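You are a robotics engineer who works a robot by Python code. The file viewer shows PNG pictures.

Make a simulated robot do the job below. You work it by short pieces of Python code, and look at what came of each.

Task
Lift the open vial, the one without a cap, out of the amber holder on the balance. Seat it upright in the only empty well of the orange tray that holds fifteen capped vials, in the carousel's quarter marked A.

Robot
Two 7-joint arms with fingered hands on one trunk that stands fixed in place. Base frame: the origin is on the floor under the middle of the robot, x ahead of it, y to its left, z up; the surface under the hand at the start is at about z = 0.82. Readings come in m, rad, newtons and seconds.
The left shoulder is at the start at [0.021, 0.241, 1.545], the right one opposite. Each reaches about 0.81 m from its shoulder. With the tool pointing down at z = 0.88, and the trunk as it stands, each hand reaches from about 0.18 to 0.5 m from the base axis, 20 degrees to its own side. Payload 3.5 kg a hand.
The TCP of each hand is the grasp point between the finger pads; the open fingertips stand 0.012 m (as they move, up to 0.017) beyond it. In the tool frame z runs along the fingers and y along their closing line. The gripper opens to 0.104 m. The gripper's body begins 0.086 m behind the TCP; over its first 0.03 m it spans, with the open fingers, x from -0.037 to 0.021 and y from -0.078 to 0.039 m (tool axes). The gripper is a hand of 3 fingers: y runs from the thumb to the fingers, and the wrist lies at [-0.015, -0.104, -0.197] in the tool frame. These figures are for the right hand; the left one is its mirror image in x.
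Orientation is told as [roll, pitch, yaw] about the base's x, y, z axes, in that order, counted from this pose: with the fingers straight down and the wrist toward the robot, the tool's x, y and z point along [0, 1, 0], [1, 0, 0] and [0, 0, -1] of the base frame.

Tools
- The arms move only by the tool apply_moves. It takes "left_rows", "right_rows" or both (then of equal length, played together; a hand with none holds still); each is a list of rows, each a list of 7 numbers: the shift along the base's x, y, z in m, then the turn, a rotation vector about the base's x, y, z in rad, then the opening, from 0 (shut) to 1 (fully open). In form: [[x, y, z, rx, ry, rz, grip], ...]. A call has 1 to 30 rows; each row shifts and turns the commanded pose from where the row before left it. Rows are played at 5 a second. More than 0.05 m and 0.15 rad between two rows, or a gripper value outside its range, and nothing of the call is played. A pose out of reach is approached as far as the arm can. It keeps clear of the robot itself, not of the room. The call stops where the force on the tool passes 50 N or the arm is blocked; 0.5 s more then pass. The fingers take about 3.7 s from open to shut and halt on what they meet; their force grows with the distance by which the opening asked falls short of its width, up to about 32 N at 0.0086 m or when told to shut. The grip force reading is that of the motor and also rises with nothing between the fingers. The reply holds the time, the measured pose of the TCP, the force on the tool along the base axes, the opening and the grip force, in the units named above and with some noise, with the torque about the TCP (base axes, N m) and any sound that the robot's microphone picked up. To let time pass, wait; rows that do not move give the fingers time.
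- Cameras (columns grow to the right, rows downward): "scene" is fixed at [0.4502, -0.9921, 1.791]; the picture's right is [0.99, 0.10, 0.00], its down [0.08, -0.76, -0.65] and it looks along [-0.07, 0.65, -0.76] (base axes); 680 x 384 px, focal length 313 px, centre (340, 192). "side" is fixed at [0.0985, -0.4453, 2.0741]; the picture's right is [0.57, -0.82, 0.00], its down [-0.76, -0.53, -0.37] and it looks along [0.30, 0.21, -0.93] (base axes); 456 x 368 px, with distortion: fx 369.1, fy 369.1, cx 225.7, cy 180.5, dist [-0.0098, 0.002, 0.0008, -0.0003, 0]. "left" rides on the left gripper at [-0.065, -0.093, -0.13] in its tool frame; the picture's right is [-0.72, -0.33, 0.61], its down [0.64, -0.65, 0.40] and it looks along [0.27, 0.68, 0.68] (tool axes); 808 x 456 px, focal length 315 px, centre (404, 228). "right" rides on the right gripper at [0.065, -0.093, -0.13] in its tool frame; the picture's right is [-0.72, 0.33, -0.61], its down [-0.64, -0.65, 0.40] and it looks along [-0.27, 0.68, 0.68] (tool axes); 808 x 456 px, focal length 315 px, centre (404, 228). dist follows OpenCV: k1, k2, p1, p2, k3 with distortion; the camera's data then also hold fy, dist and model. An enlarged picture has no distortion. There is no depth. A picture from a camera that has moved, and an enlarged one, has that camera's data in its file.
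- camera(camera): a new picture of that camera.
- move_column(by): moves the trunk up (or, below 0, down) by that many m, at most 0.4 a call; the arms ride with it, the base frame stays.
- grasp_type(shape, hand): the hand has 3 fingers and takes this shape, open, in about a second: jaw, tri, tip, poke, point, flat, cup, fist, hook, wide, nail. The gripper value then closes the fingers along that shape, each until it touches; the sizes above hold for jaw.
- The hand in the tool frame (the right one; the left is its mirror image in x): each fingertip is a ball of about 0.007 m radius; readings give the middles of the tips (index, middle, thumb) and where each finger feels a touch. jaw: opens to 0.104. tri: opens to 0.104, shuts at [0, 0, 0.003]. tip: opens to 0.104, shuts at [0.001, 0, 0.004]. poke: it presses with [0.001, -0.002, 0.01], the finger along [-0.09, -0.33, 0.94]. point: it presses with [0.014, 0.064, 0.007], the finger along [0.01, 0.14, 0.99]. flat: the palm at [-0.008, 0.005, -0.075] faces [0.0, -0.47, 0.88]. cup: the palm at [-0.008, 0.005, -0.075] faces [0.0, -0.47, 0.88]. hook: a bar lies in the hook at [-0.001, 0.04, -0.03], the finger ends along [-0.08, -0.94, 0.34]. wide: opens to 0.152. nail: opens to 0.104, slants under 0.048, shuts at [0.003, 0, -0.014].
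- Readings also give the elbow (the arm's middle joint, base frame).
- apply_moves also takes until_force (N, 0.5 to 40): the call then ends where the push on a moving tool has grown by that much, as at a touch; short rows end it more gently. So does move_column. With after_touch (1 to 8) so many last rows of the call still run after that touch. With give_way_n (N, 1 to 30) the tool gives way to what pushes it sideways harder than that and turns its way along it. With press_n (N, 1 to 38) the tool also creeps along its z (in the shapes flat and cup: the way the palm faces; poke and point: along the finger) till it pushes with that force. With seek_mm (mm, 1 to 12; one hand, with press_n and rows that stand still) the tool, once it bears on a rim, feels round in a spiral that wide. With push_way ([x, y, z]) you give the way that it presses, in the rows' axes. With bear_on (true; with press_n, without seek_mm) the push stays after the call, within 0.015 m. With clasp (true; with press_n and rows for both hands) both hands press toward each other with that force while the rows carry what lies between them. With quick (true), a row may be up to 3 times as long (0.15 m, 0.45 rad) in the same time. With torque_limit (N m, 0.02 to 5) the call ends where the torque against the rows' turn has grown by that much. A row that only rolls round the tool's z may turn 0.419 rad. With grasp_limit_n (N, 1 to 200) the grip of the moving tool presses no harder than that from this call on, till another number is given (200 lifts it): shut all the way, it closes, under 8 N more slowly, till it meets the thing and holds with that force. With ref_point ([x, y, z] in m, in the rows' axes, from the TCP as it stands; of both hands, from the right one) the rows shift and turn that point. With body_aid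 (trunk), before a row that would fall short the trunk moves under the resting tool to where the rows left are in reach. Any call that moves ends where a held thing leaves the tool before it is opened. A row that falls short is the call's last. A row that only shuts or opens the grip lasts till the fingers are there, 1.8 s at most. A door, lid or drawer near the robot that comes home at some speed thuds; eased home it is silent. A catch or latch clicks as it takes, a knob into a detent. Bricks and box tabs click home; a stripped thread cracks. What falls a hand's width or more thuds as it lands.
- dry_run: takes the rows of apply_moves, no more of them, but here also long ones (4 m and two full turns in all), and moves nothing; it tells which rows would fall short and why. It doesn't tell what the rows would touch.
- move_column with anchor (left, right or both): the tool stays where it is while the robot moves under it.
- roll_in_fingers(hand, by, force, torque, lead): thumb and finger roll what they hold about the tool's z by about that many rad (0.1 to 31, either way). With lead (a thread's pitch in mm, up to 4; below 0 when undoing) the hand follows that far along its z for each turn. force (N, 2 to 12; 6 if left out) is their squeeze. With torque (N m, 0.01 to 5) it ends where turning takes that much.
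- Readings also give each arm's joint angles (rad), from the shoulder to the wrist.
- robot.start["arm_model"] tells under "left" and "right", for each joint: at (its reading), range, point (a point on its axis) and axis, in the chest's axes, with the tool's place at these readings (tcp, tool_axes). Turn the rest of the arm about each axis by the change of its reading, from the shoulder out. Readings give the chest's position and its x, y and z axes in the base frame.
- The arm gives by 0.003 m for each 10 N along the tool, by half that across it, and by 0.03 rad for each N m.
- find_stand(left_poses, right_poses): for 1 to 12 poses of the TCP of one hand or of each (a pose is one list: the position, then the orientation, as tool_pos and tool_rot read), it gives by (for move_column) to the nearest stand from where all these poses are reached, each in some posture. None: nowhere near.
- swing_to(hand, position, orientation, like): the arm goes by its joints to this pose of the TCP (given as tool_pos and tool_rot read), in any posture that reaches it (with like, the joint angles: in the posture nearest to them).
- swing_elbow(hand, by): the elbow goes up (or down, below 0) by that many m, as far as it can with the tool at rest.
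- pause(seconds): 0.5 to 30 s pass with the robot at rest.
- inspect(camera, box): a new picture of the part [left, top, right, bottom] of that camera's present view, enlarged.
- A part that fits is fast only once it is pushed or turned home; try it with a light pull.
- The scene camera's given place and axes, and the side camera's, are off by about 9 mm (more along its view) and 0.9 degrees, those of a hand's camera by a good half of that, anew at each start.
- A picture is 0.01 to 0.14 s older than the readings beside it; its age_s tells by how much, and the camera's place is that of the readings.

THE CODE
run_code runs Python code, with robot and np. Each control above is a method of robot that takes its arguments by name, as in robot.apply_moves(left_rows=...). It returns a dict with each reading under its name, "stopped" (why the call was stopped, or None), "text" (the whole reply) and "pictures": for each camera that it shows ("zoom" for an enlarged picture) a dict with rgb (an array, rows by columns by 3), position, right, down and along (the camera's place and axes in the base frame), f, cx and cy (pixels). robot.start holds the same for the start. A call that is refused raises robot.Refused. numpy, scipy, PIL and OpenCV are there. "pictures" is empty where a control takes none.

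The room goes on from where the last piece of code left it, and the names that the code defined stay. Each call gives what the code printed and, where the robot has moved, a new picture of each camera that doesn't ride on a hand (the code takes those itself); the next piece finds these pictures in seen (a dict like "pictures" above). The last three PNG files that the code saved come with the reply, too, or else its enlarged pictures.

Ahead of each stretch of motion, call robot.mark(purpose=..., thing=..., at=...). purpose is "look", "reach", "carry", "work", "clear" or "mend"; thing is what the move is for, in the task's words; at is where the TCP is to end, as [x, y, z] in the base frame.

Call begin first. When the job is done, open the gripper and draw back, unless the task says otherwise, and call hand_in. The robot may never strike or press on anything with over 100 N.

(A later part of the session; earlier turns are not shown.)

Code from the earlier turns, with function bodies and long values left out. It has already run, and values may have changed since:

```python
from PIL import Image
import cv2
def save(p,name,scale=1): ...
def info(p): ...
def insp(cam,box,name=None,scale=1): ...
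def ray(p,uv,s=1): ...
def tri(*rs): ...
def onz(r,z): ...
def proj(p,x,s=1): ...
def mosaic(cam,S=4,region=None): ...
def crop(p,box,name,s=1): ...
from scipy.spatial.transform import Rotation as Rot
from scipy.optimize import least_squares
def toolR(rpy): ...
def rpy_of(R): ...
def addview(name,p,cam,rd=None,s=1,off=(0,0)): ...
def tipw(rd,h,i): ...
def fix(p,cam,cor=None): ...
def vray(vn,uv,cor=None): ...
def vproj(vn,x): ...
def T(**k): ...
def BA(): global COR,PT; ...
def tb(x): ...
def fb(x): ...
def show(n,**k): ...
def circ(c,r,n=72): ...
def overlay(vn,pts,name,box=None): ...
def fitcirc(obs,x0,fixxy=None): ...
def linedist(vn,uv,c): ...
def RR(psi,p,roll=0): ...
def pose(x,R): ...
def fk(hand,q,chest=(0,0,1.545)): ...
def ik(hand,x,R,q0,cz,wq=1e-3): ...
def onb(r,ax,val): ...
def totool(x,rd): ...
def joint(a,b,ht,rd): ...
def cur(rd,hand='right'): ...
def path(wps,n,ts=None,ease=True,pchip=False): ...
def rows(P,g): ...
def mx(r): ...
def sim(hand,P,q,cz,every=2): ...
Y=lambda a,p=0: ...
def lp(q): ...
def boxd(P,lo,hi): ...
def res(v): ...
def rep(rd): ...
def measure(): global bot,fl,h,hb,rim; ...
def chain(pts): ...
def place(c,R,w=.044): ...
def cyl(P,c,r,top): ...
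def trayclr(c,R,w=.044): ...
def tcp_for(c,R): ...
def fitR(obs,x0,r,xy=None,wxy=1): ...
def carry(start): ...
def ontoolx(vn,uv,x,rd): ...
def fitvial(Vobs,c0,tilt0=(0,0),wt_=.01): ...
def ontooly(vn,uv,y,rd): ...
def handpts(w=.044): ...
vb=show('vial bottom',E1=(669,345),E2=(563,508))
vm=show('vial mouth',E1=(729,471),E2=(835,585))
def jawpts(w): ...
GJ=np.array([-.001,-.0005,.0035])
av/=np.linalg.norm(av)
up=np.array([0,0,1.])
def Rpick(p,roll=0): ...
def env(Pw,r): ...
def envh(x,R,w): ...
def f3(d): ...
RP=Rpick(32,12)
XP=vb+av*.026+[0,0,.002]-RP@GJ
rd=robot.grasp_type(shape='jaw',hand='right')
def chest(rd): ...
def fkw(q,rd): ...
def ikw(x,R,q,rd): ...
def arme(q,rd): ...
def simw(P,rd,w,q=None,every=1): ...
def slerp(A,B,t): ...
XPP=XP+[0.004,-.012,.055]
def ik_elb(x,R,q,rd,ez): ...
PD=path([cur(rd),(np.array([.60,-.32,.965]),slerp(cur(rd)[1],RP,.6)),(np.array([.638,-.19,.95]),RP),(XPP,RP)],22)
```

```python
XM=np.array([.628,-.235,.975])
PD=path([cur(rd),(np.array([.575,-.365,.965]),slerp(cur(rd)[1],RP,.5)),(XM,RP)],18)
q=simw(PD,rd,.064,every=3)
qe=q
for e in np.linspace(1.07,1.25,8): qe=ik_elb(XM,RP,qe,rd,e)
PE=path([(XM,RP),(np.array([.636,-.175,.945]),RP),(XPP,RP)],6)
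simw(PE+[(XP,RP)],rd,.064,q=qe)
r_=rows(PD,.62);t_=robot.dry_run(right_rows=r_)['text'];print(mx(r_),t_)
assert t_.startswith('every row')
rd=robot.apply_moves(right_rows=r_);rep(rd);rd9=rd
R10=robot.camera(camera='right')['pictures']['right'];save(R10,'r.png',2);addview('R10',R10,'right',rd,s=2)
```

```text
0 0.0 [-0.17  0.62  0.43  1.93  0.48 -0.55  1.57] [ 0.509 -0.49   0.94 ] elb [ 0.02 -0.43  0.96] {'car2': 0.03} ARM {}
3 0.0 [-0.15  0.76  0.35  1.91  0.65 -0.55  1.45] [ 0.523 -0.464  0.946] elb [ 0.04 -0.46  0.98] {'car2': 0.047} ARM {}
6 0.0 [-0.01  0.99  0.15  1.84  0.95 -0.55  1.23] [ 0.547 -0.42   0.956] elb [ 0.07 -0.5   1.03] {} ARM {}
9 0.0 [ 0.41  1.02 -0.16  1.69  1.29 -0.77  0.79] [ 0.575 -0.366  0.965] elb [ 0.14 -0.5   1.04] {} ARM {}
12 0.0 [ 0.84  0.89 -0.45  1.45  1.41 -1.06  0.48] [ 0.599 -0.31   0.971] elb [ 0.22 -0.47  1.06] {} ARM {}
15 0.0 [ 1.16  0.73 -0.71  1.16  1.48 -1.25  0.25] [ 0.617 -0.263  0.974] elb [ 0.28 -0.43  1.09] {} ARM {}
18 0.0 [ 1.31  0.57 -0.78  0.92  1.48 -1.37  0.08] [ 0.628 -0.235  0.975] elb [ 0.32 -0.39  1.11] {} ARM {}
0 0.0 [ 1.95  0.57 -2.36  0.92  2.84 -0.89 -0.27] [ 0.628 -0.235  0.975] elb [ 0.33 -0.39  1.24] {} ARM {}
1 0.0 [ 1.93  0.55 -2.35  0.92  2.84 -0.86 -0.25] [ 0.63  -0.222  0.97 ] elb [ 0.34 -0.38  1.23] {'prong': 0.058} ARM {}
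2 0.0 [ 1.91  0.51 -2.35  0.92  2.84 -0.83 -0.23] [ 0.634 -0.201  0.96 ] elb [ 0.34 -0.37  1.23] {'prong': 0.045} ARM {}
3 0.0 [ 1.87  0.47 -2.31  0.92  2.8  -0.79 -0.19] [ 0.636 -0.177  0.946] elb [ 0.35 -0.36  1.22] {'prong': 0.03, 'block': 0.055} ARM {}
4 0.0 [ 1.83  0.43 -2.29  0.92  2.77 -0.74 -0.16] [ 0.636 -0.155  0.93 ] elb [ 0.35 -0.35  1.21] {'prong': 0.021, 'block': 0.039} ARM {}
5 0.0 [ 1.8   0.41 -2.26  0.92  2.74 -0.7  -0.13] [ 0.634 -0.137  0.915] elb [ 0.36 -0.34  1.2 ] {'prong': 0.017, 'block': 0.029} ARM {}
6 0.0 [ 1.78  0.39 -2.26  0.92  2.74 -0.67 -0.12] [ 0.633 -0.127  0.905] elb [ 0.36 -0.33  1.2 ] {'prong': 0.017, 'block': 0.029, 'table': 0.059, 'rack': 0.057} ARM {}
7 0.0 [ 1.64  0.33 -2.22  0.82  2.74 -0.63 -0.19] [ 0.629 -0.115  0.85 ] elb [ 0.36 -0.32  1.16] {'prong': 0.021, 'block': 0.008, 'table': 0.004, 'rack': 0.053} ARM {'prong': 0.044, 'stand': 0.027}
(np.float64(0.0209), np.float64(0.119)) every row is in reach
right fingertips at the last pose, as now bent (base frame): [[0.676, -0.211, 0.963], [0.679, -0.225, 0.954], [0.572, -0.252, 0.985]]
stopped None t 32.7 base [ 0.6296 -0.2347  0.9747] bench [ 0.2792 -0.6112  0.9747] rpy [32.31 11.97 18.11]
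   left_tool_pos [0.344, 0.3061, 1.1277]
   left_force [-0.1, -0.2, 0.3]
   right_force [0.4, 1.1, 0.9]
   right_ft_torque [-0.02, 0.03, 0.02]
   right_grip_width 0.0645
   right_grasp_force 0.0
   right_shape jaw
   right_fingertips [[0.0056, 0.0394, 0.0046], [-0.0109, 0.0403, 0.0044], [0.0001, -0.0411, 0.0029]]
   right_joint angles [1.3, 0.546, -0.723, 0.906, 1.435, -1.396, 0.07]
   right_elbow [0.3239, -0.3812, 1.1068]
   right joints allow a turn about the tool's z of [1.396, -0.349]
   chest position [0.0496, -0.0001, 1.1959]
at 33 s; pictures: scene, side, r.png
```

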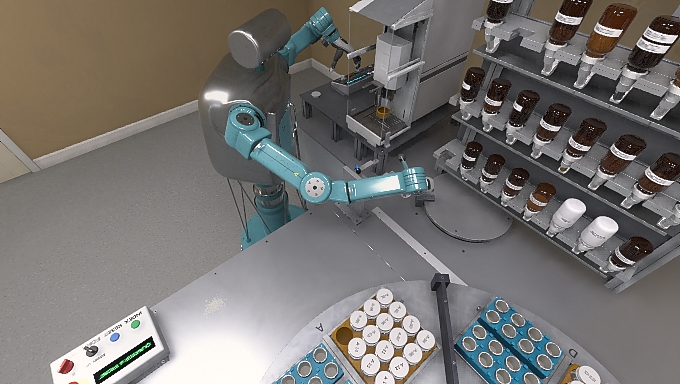

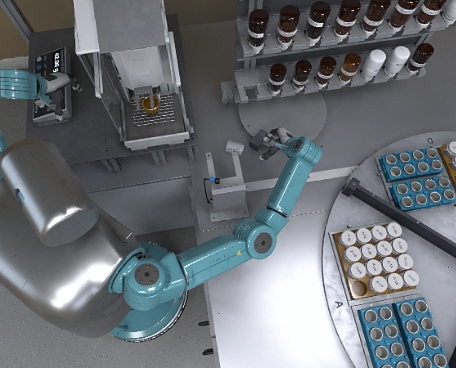

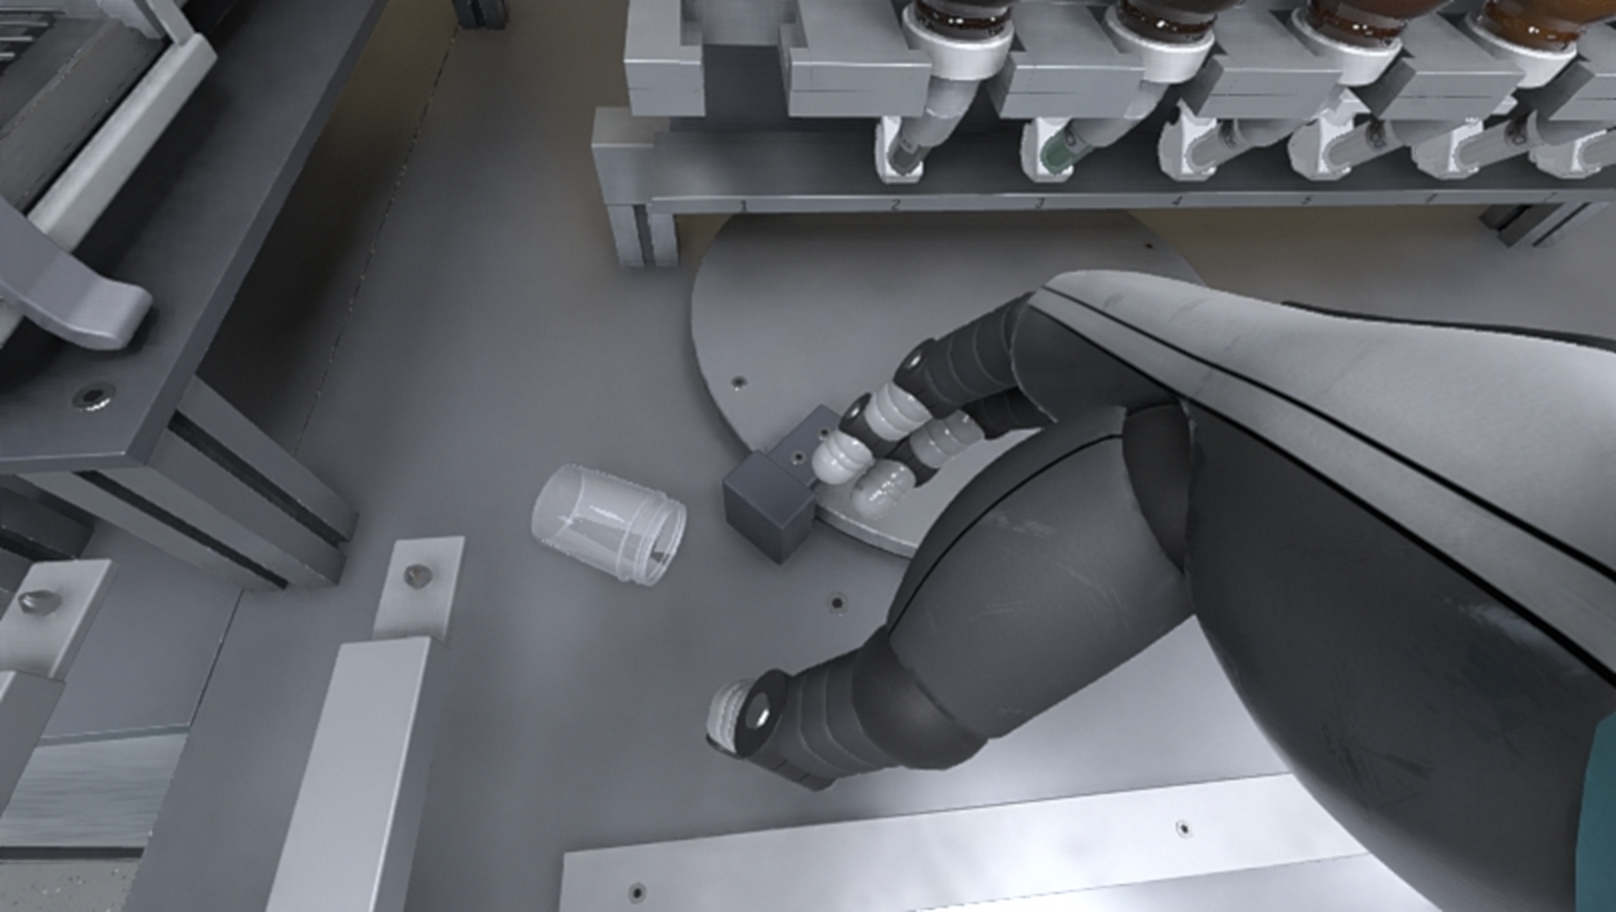

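```python
R11=insp('right',[240,220,380,300]);addview('R11',R11,'right',rd,s=2)
def ring(c,a,r,n=36):
    a=a/np.linalg.norm(a);e1=np.cross(a,[.3,.1,1]);e1/=np.linalg.norm(e1);e2=np.cross(a,e1);t=np.linspace(0,2*np.pi,n)[:,None];return c+r*(np.cos(t)*e1+np.sin(t)*e2)
overlay('R11',[ring(vb,av,.0222),ring(vm,av,.0212)],'r.png')
print([vproj('R10',PT[n]) for n in('s1','s2','s4','s7','s6','s8')])
for ez in (1.14,1.17,1.19,1.21,1.23):
    qe=np.array(rd['right_joint angles'])
    for e in np.linspace(1.11,ez,6): qe=ik_elb(*cur(rd),qe,rd,e)
    q=qe
    for x,R in PE+[((XP+XPP)/2,RP),(XP,RP)]: q,_=ikw(x,R,q,rd)
    print(ez,qe.round(2),q.round(2),fkw(q,rd)[2][3].round(3),f3(arme(q,rd)))
F1=insp('scene',[290,140,450,230],'a.png',2);addview('F1',F1,'scene',s=2)
J=fkw(rd['right_joint angles'],rd)[2];print(vproj('F1',J),[np.linalg.norm(j-F1['position']) for j in J],F1['f'])
```

```text
[array([ 90.0755, 396.2734]), array([736.2407, 381.1882]), array([834.333 , 602.5388]), array([634.3842, 892.7406]), array([1182.8161,  828.4818]), array([795.9116, 456.7339])]
1.14 [ 1.45  0.64 -1.15  0.9   1.78 -1.22  0.06] [ 1.29  0.39 -1.27  0.82  1.7  -0.92  0.12] [ 0.338 -0.33   1.084] {'prong': 0.028, 'stand': -0.006}
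1.17 [ 1.61  0.66 -1.53  0.9   2.07 -1.09  0.01] [ 1.41  0.4  -1.58  0.82  1.99 -0.81  0.08] [ 0.345 -0.333  1.108] {'prong': 0.039, 'stand': 0.008}
1.19 [ 1.72  0.66 -1.78  0.9   2.28 -1.02 -0.05] [ 1.43  0.4  -1.63  0.82  2.04 -0.79  0.07] [ 0.346 -0.333  1.112] {'prong': 0.04, 'stand': 0.01}
1.21 [ 1.82  0.63 -2.03  0.9   2.52 -0.96 -0.14] [ 1.54  0.38 -1.94  0.82  2.37 -0.69 -0.04] [ 0.354 -0.328  1.135] {'prong': 0.043, 'stand': 0.019}
1.23 [ 1.92  0.57 -2.3   0.9   2.79 -0.91 -0.25] [ 1.62  0.34 -2.16  0.82  2.65 -0.64 -0.15] [ 0.359 -0.32   1.151] {'prong': 0.044, 'stand': 0.025}
[[-351.6974 -181.7271]
 [-403.5444  -73.4875]
 [-231.1241   86.2785]
 [ 242.0959  414.5229]
 [ 504.2521  450.9801]
 [1056.4311  352.5372]
 [1074.9311  377.7209]] [np.float64(1.0827425231697516), np.float64(1.0330253489048562), np.float64(0.9936206245809582), np.float64(0.9259160539894394), np.float64(0.9087880685735669), np.float64(0.9052381287227425), np.float64(0.9591587835278444)] 1329.4
at 33 s; pictures: r.png, a.png
```

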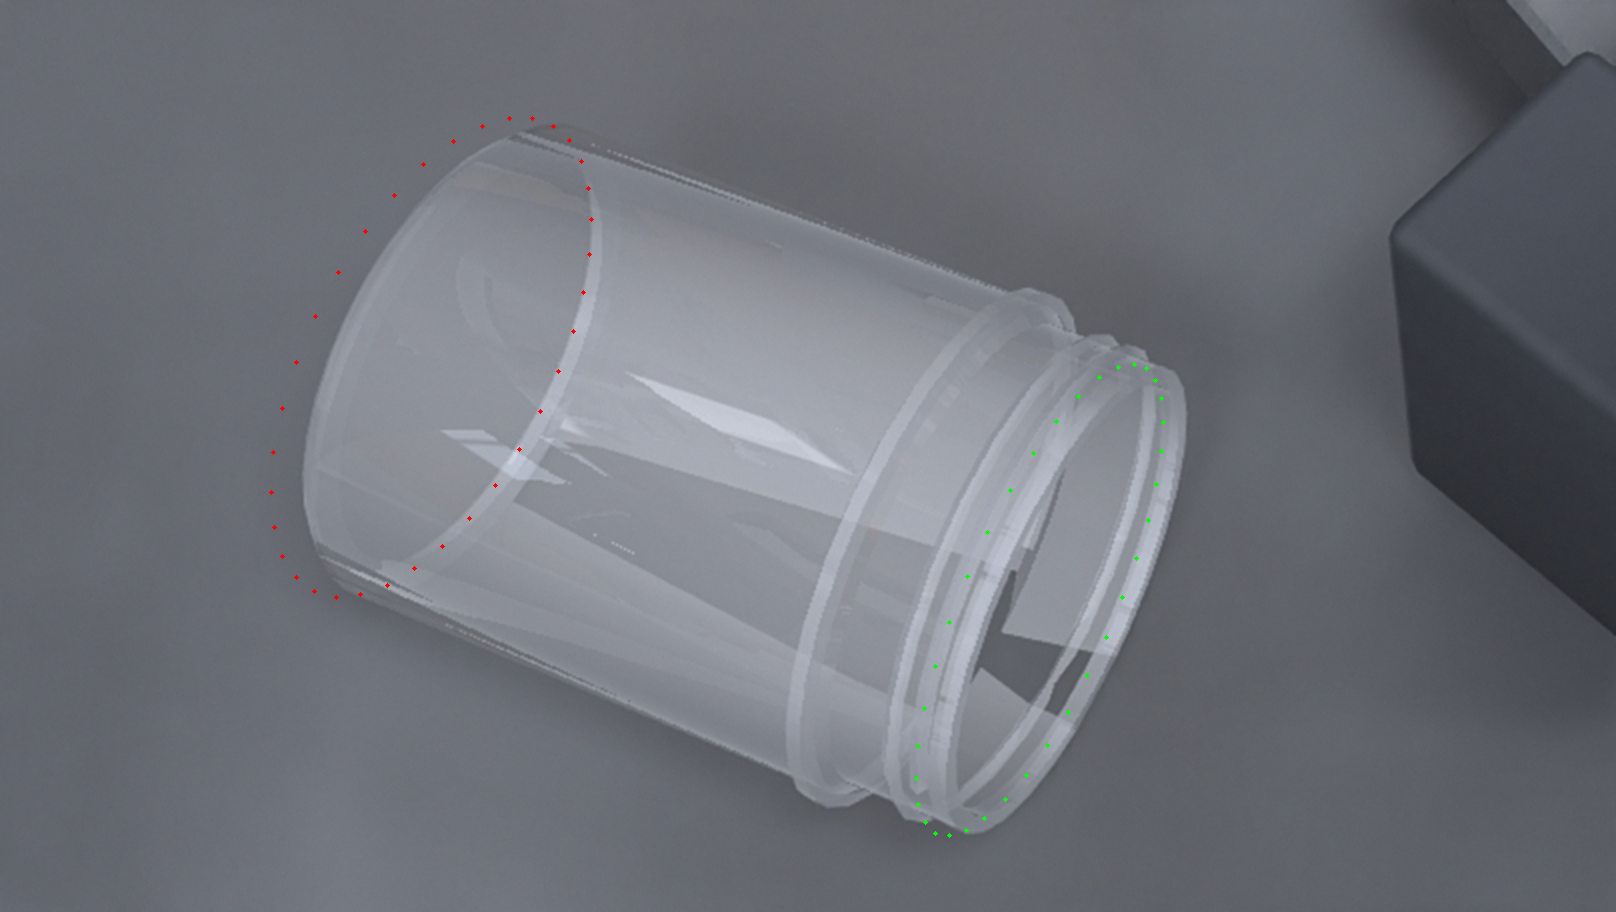

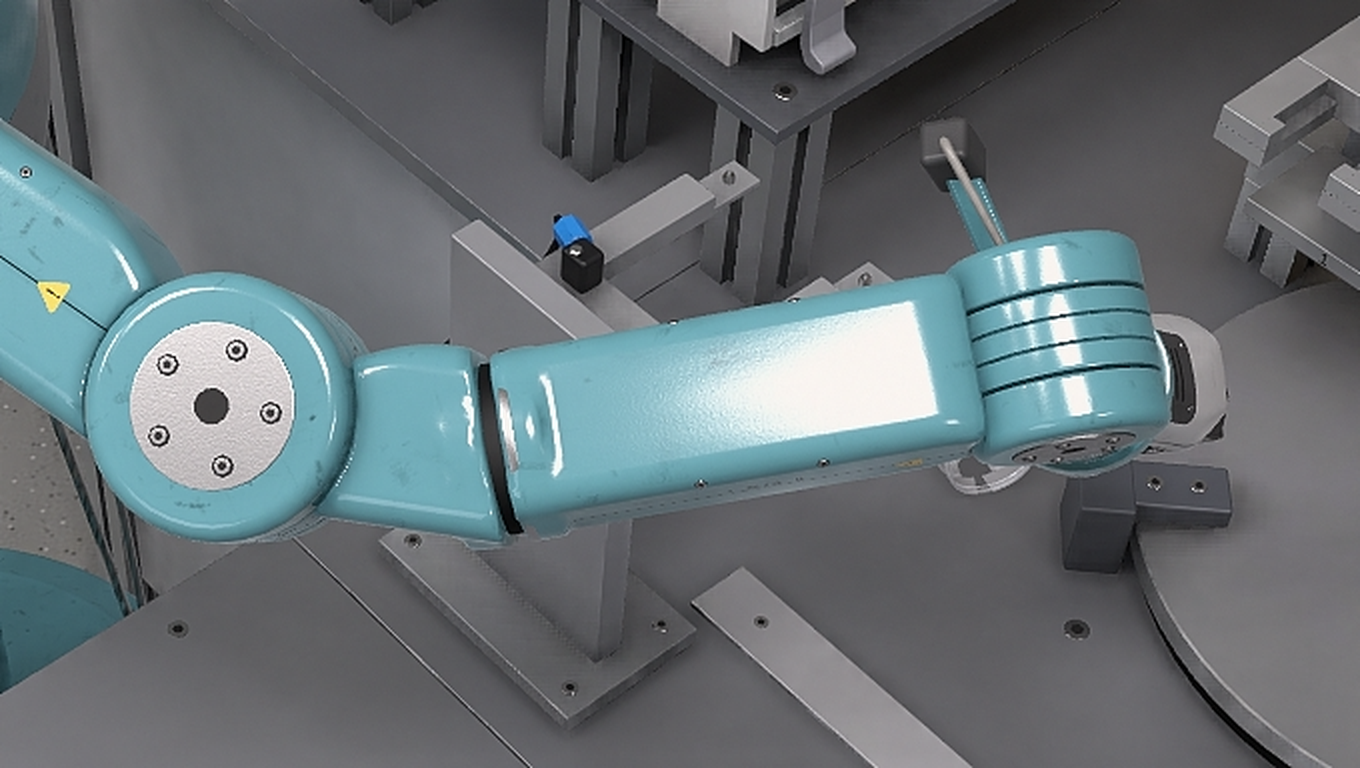

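```python
rd=robot.swing_elbow(hand='right',by=0.11);rep(rd)
XP=vb+av*.027+[0,0,.002]-RP@GJ;XPP=XP+[0.002,-.008,.04]
PE=path([cur(rd),(np.array([.637,-.172,.94]),RP),(XPP,RP)],9)
q=simw(PE+[(XP,RP)],rd,.064,every=2)
print(robot.dry_run(right_rows=rows(PE+[(XP,RP)],.6))['text'])
```

```text
stopped None t 34.7 base [ 0.63   -0.2346  0.9748] bench [ 0.2796 -0.6114  0.9748] rpy [32.2  11.86 18.11]
   left_tool_pos [0.344, 0.3062, 1.1276]
   left_force [-0.3, -0.5, 0.4]
   right_force [-0.3, 0.0, -0.1]
   right_ft_torque [0.01, 0.04, 0.03]
   right_grip_width 0.0645
   right_grasp_force 0.2
   right_shape jaw
   right_fingertips [[0.0056, 0.0394, 0.0046], [-0.0109, 0.0403, 0.0044], [0.0001, -0.0411, 0.0029]]
   right_joint angles [1.833, 0.632, -2.044, 0.908, 2.52, -0.951, -0.133]
   right_elbow [0.3273, -0.3974, 1.2101]
   chest position [0.0494, -0.0002, 1.195]
0 0.0 [ 1.83  0.63 -2.04  0.9   2.53 -0.95 -0.14] [ 0.63  -0.235  0.975] elb [ 0.33 -0.4   1.21] {} ARM {}
2 0.0 [ 1.81  0.59 -2.05  0.9   2.52 -0.91 -0.11] [ 0.633 -0.214  0.965] elb [ 0.33 -0.39  1.21] {'prong': 0.054} ARM {}
4 0.0 [ 1.78  0.53 -2.05  0.9   2.51 -0.85 -0.07] [ 0.637 -0.181  0.947] elb [ 0.34 -0.37  1.2 ] {'prong': 0.034, 'block': 0.056} ARM {}
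6 0.0 [ 1.73  0.47 -2.06  0.91  2.5  -0.77 -0.04] [ 0.636 -0.151  0.921] elb [ 0.35 -0.35  1.19] {'prong': 0.022, 'block': 0.03} ARM {}
8 0.0 [ 1.69  0.43 -2.06  0.91  2.49 -0.72 -0.03] [ 0.632 -0.13   0.897] elb [ 0.35 -0.34  1.17] {'prong': 0.02, 'block': 0.022, 'table': 0.051, 'rack': 0.059} ARM {}
10 0.0 [ 1.57  0.37 -2.01  0.81  2.47 -0.68 -0.07] [ 0.629 -0.116  0.85 ] elb [ 0.36 -0.33  1.14] {'prong': 0.021, 'block': 0.008, 'table': 0.004, 'rack': 0.054} ARM {'prong': 0.044, 'stand': 0.022}
every row is in reach
right fingertips at the last pose, as now bent (base frame): [[0.661, -0.097, 0.841], [0.664, -0.111, 0.832], [0.587, -0.127, 0.856]]
at 35 s; pictures: scene, side
```

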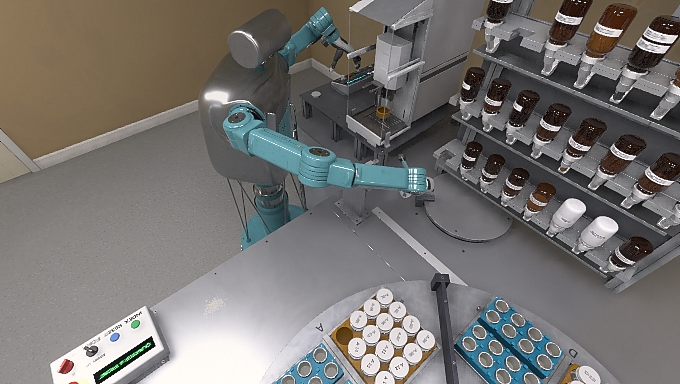

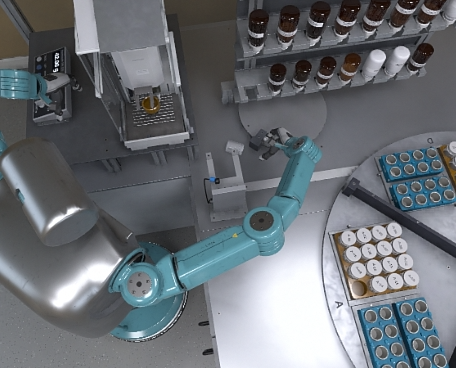

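```python
rd=robot.apply_moves(right_rows=rows(PE,.6));rep(rd);print('err',cur(rd)[0]-XPP)
R12=insp('right',[160,190,560,416]);addview('R12',R12,'right',rd,s=2)
overlay('R12',[ring(vb,av,.0222),ring(vm,av,.0212)],'r.png')
E3=insp('side',[196,118,292,195],'b.png',3);addview('E3',E3,'side',s=3)
q=simw([cur(rd),(XP,RP)],rd,.062)
```

```text
stopped None t 36.9 base [ 0.6288 -0.1233  0.8908] bench [ 0.3574 -0.5318  0.8908] rpy [32.2  11.97 18.11]
   left_tool_pos [0.344, 0.3062, 1.1277]
   left_force [-0.5, -0.2, -0.9]
   right_force [0.3, 0.8, 0.2]
   right_ft_torque [0.0, 0.01, 0.0]
   right_grip_width 0.0623
   right_grasp_force 0.0
   right_shape jaw
   right_fingertips [[0.0056, 0.0394, 0.0046], [-0.0113, 0.0391, 0.0047], [0.0005, -0.0394, 0.003]]
   right_joint angles [1.635, 0.447, -1.944, 0.927, 2.34, -0.724, 0.044]
   right_elbow [0.3516, -0.347, 1.1614]
   right joints allow a turn about the tool's z of [1.222, -0.524]
   chest position [0.0494, -0.0002, 1.195]
err [-0.0024  0.0006  0.0006]
0 0.0 [ 1.63  0.45 -1.94  0.92  2.34 -0.73  0.04] [ 0.629 -0.123  0.891] elb [ 0.35 -0.35  1.16] {'prong': 0.018, 'block': 0.024, 'table': 0.045, 'rack': 0.057} ARM {'stand': 0.051}
1 0.0 [ 1.54  0.38 -1.92  0.81  2.36 -0.7  -0.03] [ 0.629 -0.116  0.85 ] elb [ 0.35 -0.33  1.13] {'prong': 0.021, 'block': 0.008, 'table': 0.004, 'rack': 0.054} ARM {'prong': 0.044, 'stand': 0.019}
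at 37 s; pictures: scene, side, r.png, b.png
```

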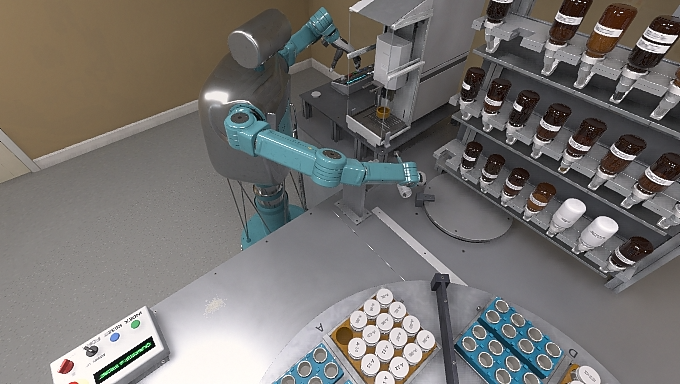

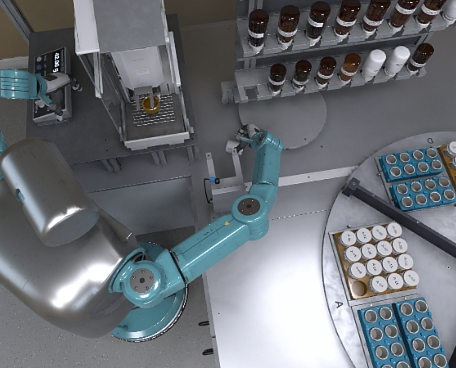

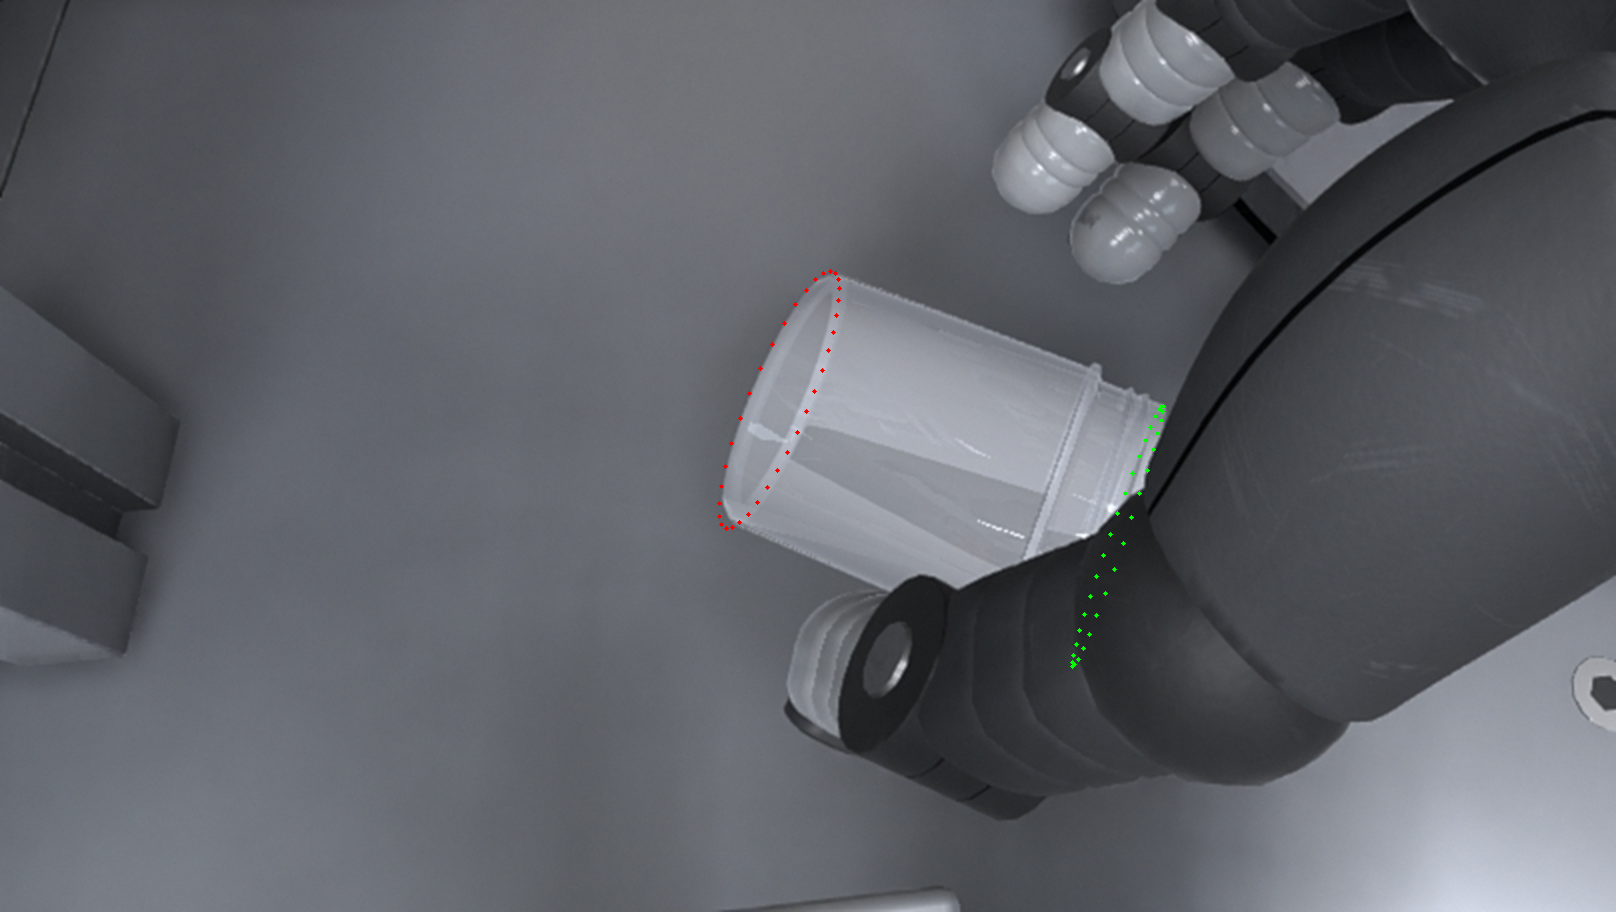

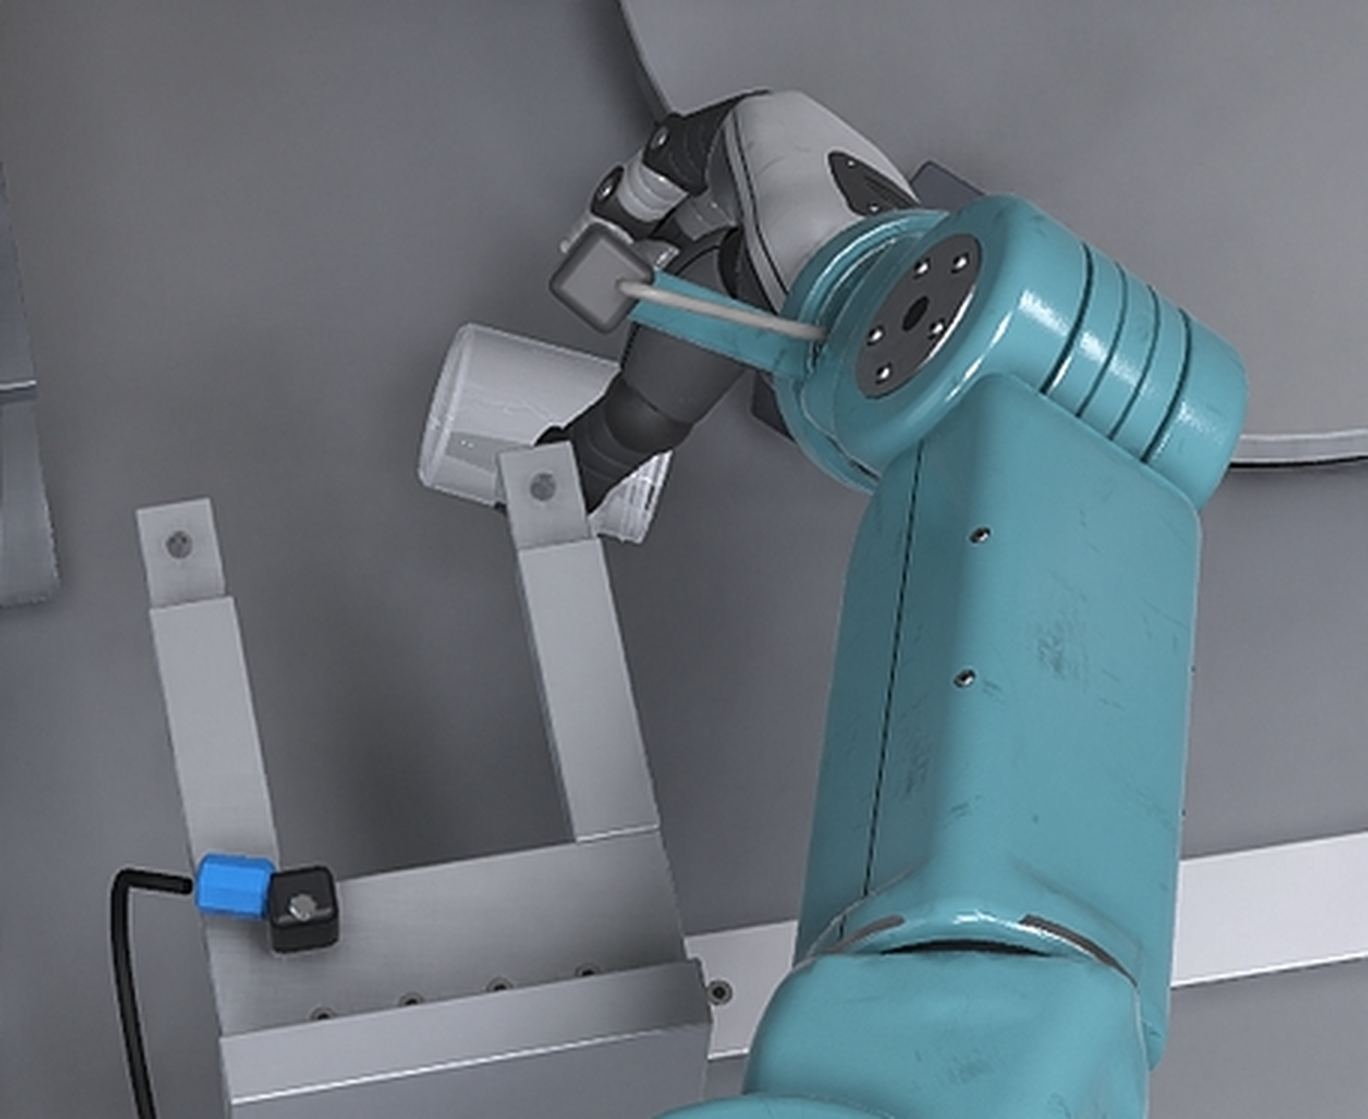

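```python
XP2=XP+[0,0,-.001]
rd=robot.apply_moves(right_rows=rows(path([cur(rd),(XP2,RP)],6,ease=False),.6),until_force=5);rep(rd);print('err',cur(rd)[0]-XP2)
if rd['stopped'] is None and np.linalg.norm(cur(rd)[0]-XP2)<.004 and cur(rd)[0][2]-XP2[2]<.0015:
    rd=robot.apply_moves(right_rows=[[0,0,0,0,0,0,0]],grasp_limit_n=10);rep(rd)
rd10=rd
R13=insp('right',[200,170,600,396]);addview('R13',R13,'right',rd,s=2)
overlay('R13',[ring(vb,av,.0222),ring(vm,av,.0212)],'r.png')
E4=insp('scene',[346,155,459,219],'a.png',2);addview('E4',E4,'scene',s=2)
```

```text
stopped None t 38.9 base [ 0.6289 -0.115   0.85  ] bench [ 0.3634 -0.526   0.85  ] rpy [31.68 12.09 18.05]
   left_tool_pos [0.344, 0.3062, 1.1277]
   left_force [0.0, -0.6, 0.2]
   right_force [0.7, 0.4, 1.3]
   right_ft_torque [0.0, -0.03, 0.02]
   right_grip_width 0.0623
   right_grasp_force 0.2
   right_shape jaw
   right_fingertips [[0.0056, 0.0394, 0.0046], [-0.0113, 0.0391, 0.0047], [0.0005, -0.0394, 0.003]]
   right_joint angles [1.55, 0.38, -1.948, 0.819, 2.379, -0.695, -0.033]
   right_elbow [0.3528, -0.3302, 1.1339]
   right joints allow a turn about the tool's z of [1.047, -0.349]
   chest position [0.0493, -0.0002, 1.1953]
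err [-0.0003  0.0009  0.0008]
stopped None t 40.8 base [ 0.629  -0.115   0.8501] bench [ 0.3635 -0.5261  0.8501] rpy [31.8  12.03 17.93]
   left_tool_pos [0.344, 0.3061, 1.1277]
   left_force [-0.4, 0.3, 0.4]
   right_force [-0.9, -0.3, 2.0]
   right_mean force [-0.18, -0.11, 0.31]
   right_ft_torque [0.06, -0.01, 0.02]
   right_grip_width 0.036
   right_grasp_force 9.9
   right_shape jaw
   right_fingertips [[0.006, 0.0225, 0.0039], [-0.0107, 0.0252, 0.0031], [0.0005, -0.0261, 0.0028]]
   right_touch [[0.0048, 0.0186, 0.0061], [-0.0113, 0.02, 0.0031], [0.0, -0.0221, 0.0032]]
   right_joint angles [1.55, 0.38, -1.948, 0.819, 2.379, -0.695, -0.033]
   right_elbow [0.3528, -0.3302, 1.1339]
   right joints allow a turn about the tool's z of [1.047, -0.349]
   chest position [0.0492, -0.0002, 1.1954]
at 41 s; pictures: scene, side, r.png, a.png
```

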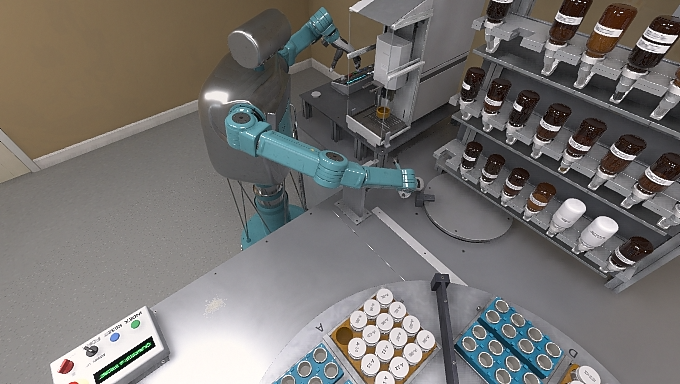

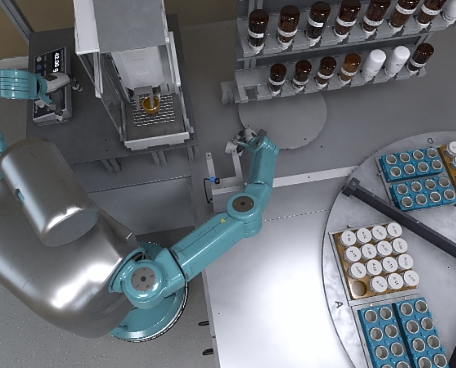

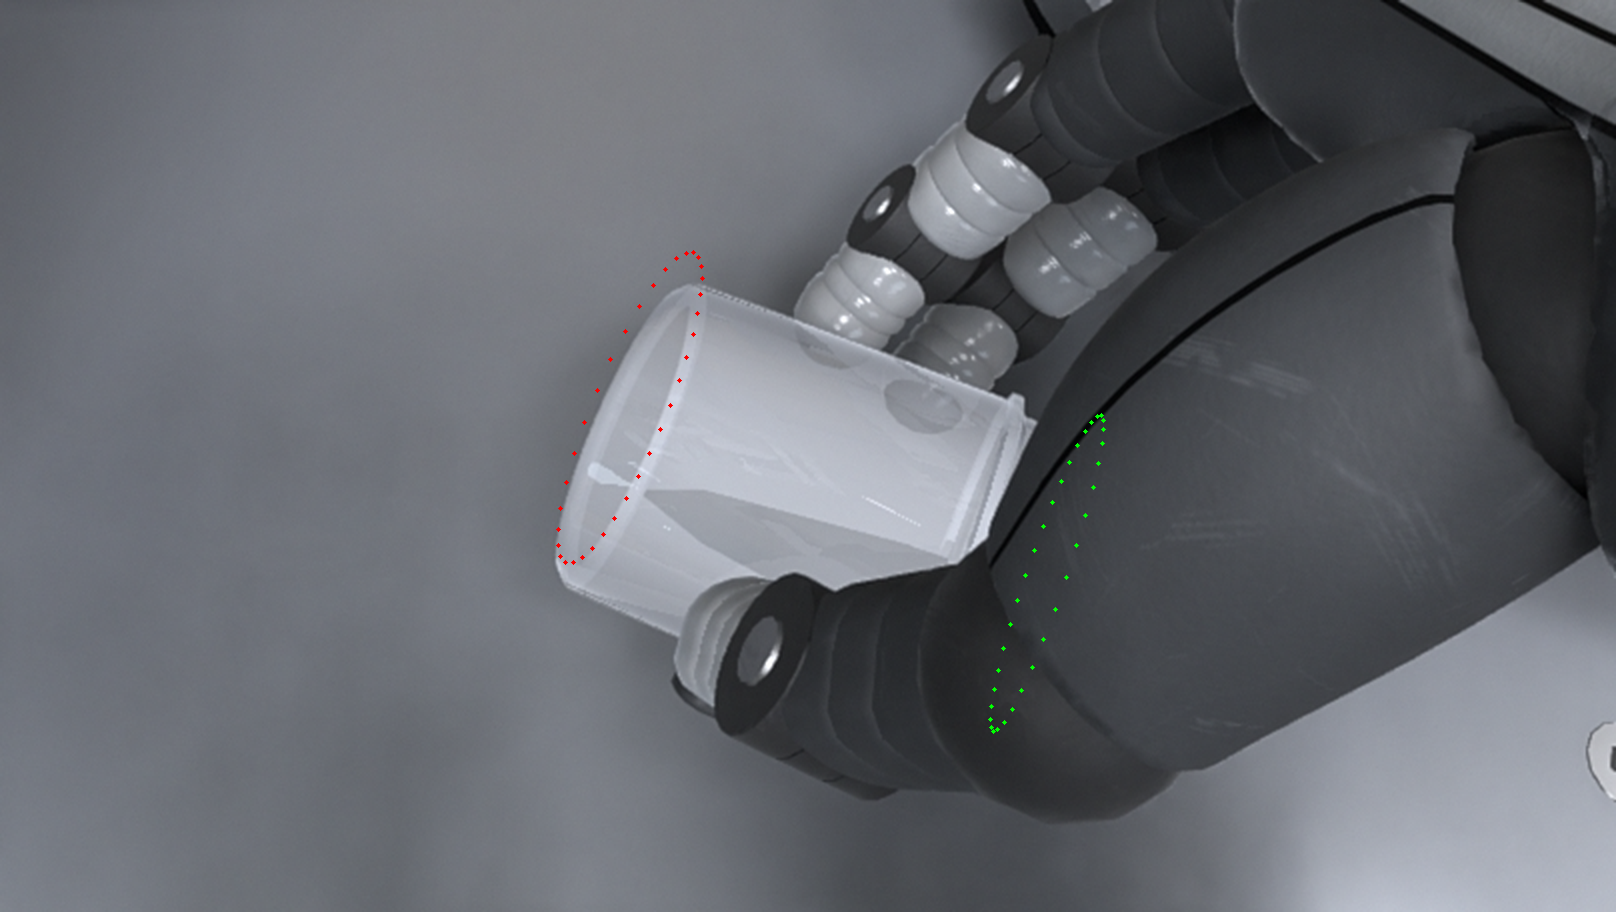

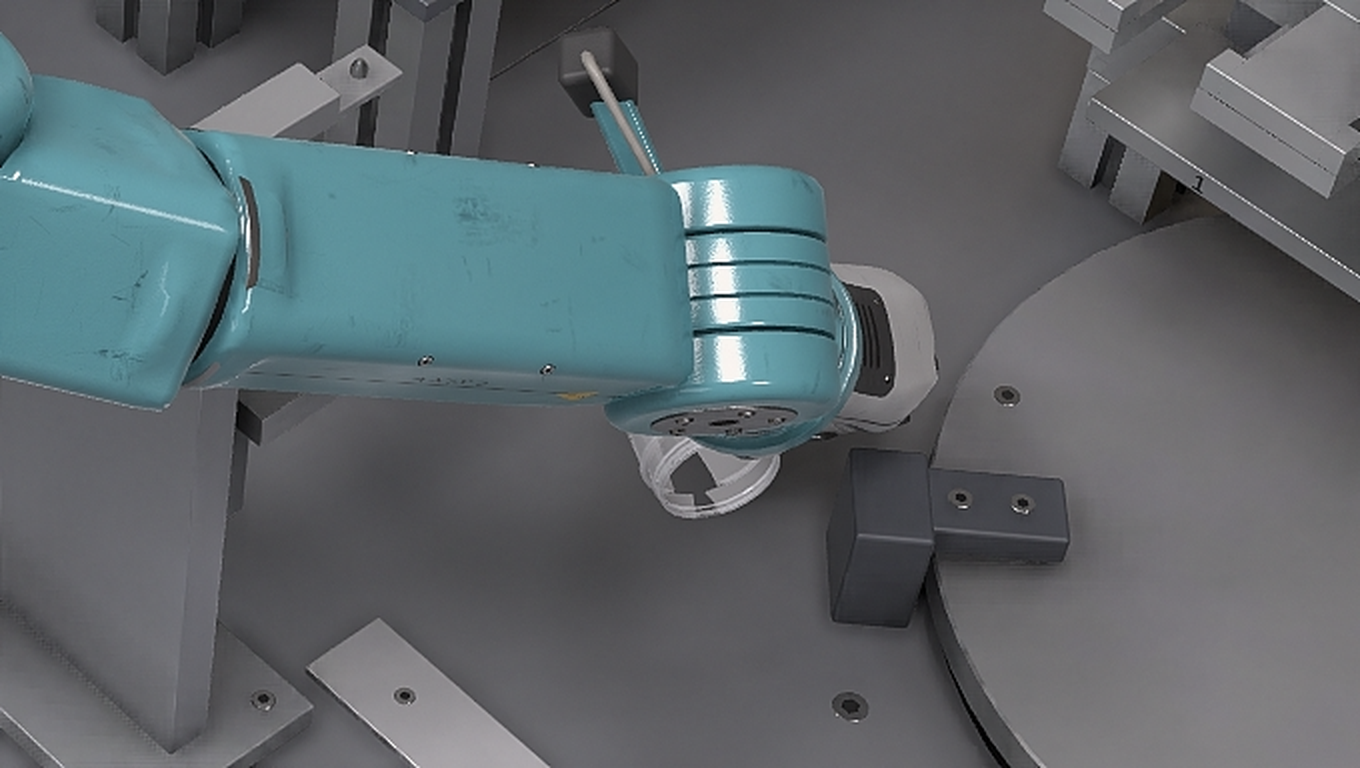

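```python
x10=cur(rd)[0]
robot.mark(purpose='mend',thing='open vial',at=[.36,-.53,.85])
rd=robot.apply_moves(right_rows=[[0,0,0,0,0,0,0],[0,-.001,.004,0,0,0,0],[.001,-.002,.008,0,0,0,0],[.001,-.002,.008,0,0,0,0]],grasp_limit_n=4);rep(rd)
rd11=rd
R14=insp('right',[200,170,600,396],'r.png',2);addview('R14',R14,'right',rd,s=2)
rd=robot.pause(seconds=3);rep(rd)
R15=insp('right',[200,170,600,396],'r2.png',2);addview('R15',R15,'right',rd,s=2)
def cmp(a,b,name):
    g=[cv2.cvtColor(np.asarray(p['rgb']).astype(np.uint8),cv2.COLOR_RGB2GRAY) for p in(a,b)]
    Image.fromarray(np.dstack([g[0],g[1],g[1]])).crop((230,60,630,400)).resize((1200,1020),Image.LANCZOS).save(name)
cmp(R14,R15,'c.png')
```

```text
stopped None t 42.0 base [ 0.6311 -0.1207  0.8687] bench [ 0.3609 -0.5316  0.8687] rpy [31.68 12.03 17.93]
   left_tool_pos [0.3439, 0.3061, 1.1278]
   left_force [0.2, 0.3, 0.1]
   right_force [-0.1, -1.4, 0.4]
   right_ft_torque [-0.01, 0.01, -0.01]
   right_grip_width 0.0347
   right_grasp_force 4.5
   right_shape jaw
   right_fingertips [[0.006, 0.0225, 0.0039], [-0.0107, 0.0252, 0.0031], [-0.0002, -0.0277, 0.0028]]
   right_touch [[0.0055, 0.0171, 0.0071], [-0.0108, 0.0188, 0.0039], [0.0, -0.0218, 0.0043]]
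   right_joint angles [1.588, 0.405, -1.944, 0.848, 2.363, -0.719, -0.007]
   right_elbow [0.3528, -0.3328, 1.1475]
   right joints allow a turn about the tool's z of [1.047, -0.349]
   chest position [0.0491, -0.0003, 1.1954]
stopped None t 45.0 base [ 0.6311 -0.1203  0.8687] bench [ 0.3612 -0.5313  0.8687] rpy [31.8  12.03 17.93]
   left_tool_pos [0.344, 0.3061, 1.1277]
   left_force [0.6, 0.0, 0.0]
   right_force [-1.0, 0.6, -0.1]
   right_mean force [0.08, -0.11, -0.08]
   right_ft_torque [0.01, 0.01, 0.06]
   right_grip_width 0.0352
   right_grasp_force 3.6
   right_shape jaw
   right_fingertips [[0.006, 0.0225, 0.0039], [-0.0107, 0.0252, 0.0031], [-0.0007, -0.0269, 0.0036]]
   right_touch [[0.0049, 0.0173, 0.0062], [-0.0098, 0.0196, 0.004], [-0.0005, -0.0219, 0.0037]]
   right_joint angles [1.587, 0.403, -1.944, 0.848, 2.365, -0.719, -0.007]
   right_elbow [0.3515, -0.3336, 1.1469]
   chest position [0.0492, -0.0002, 1.1954]
at 45 s; pictures: scene, side, r.png, r2.png, c.png
```

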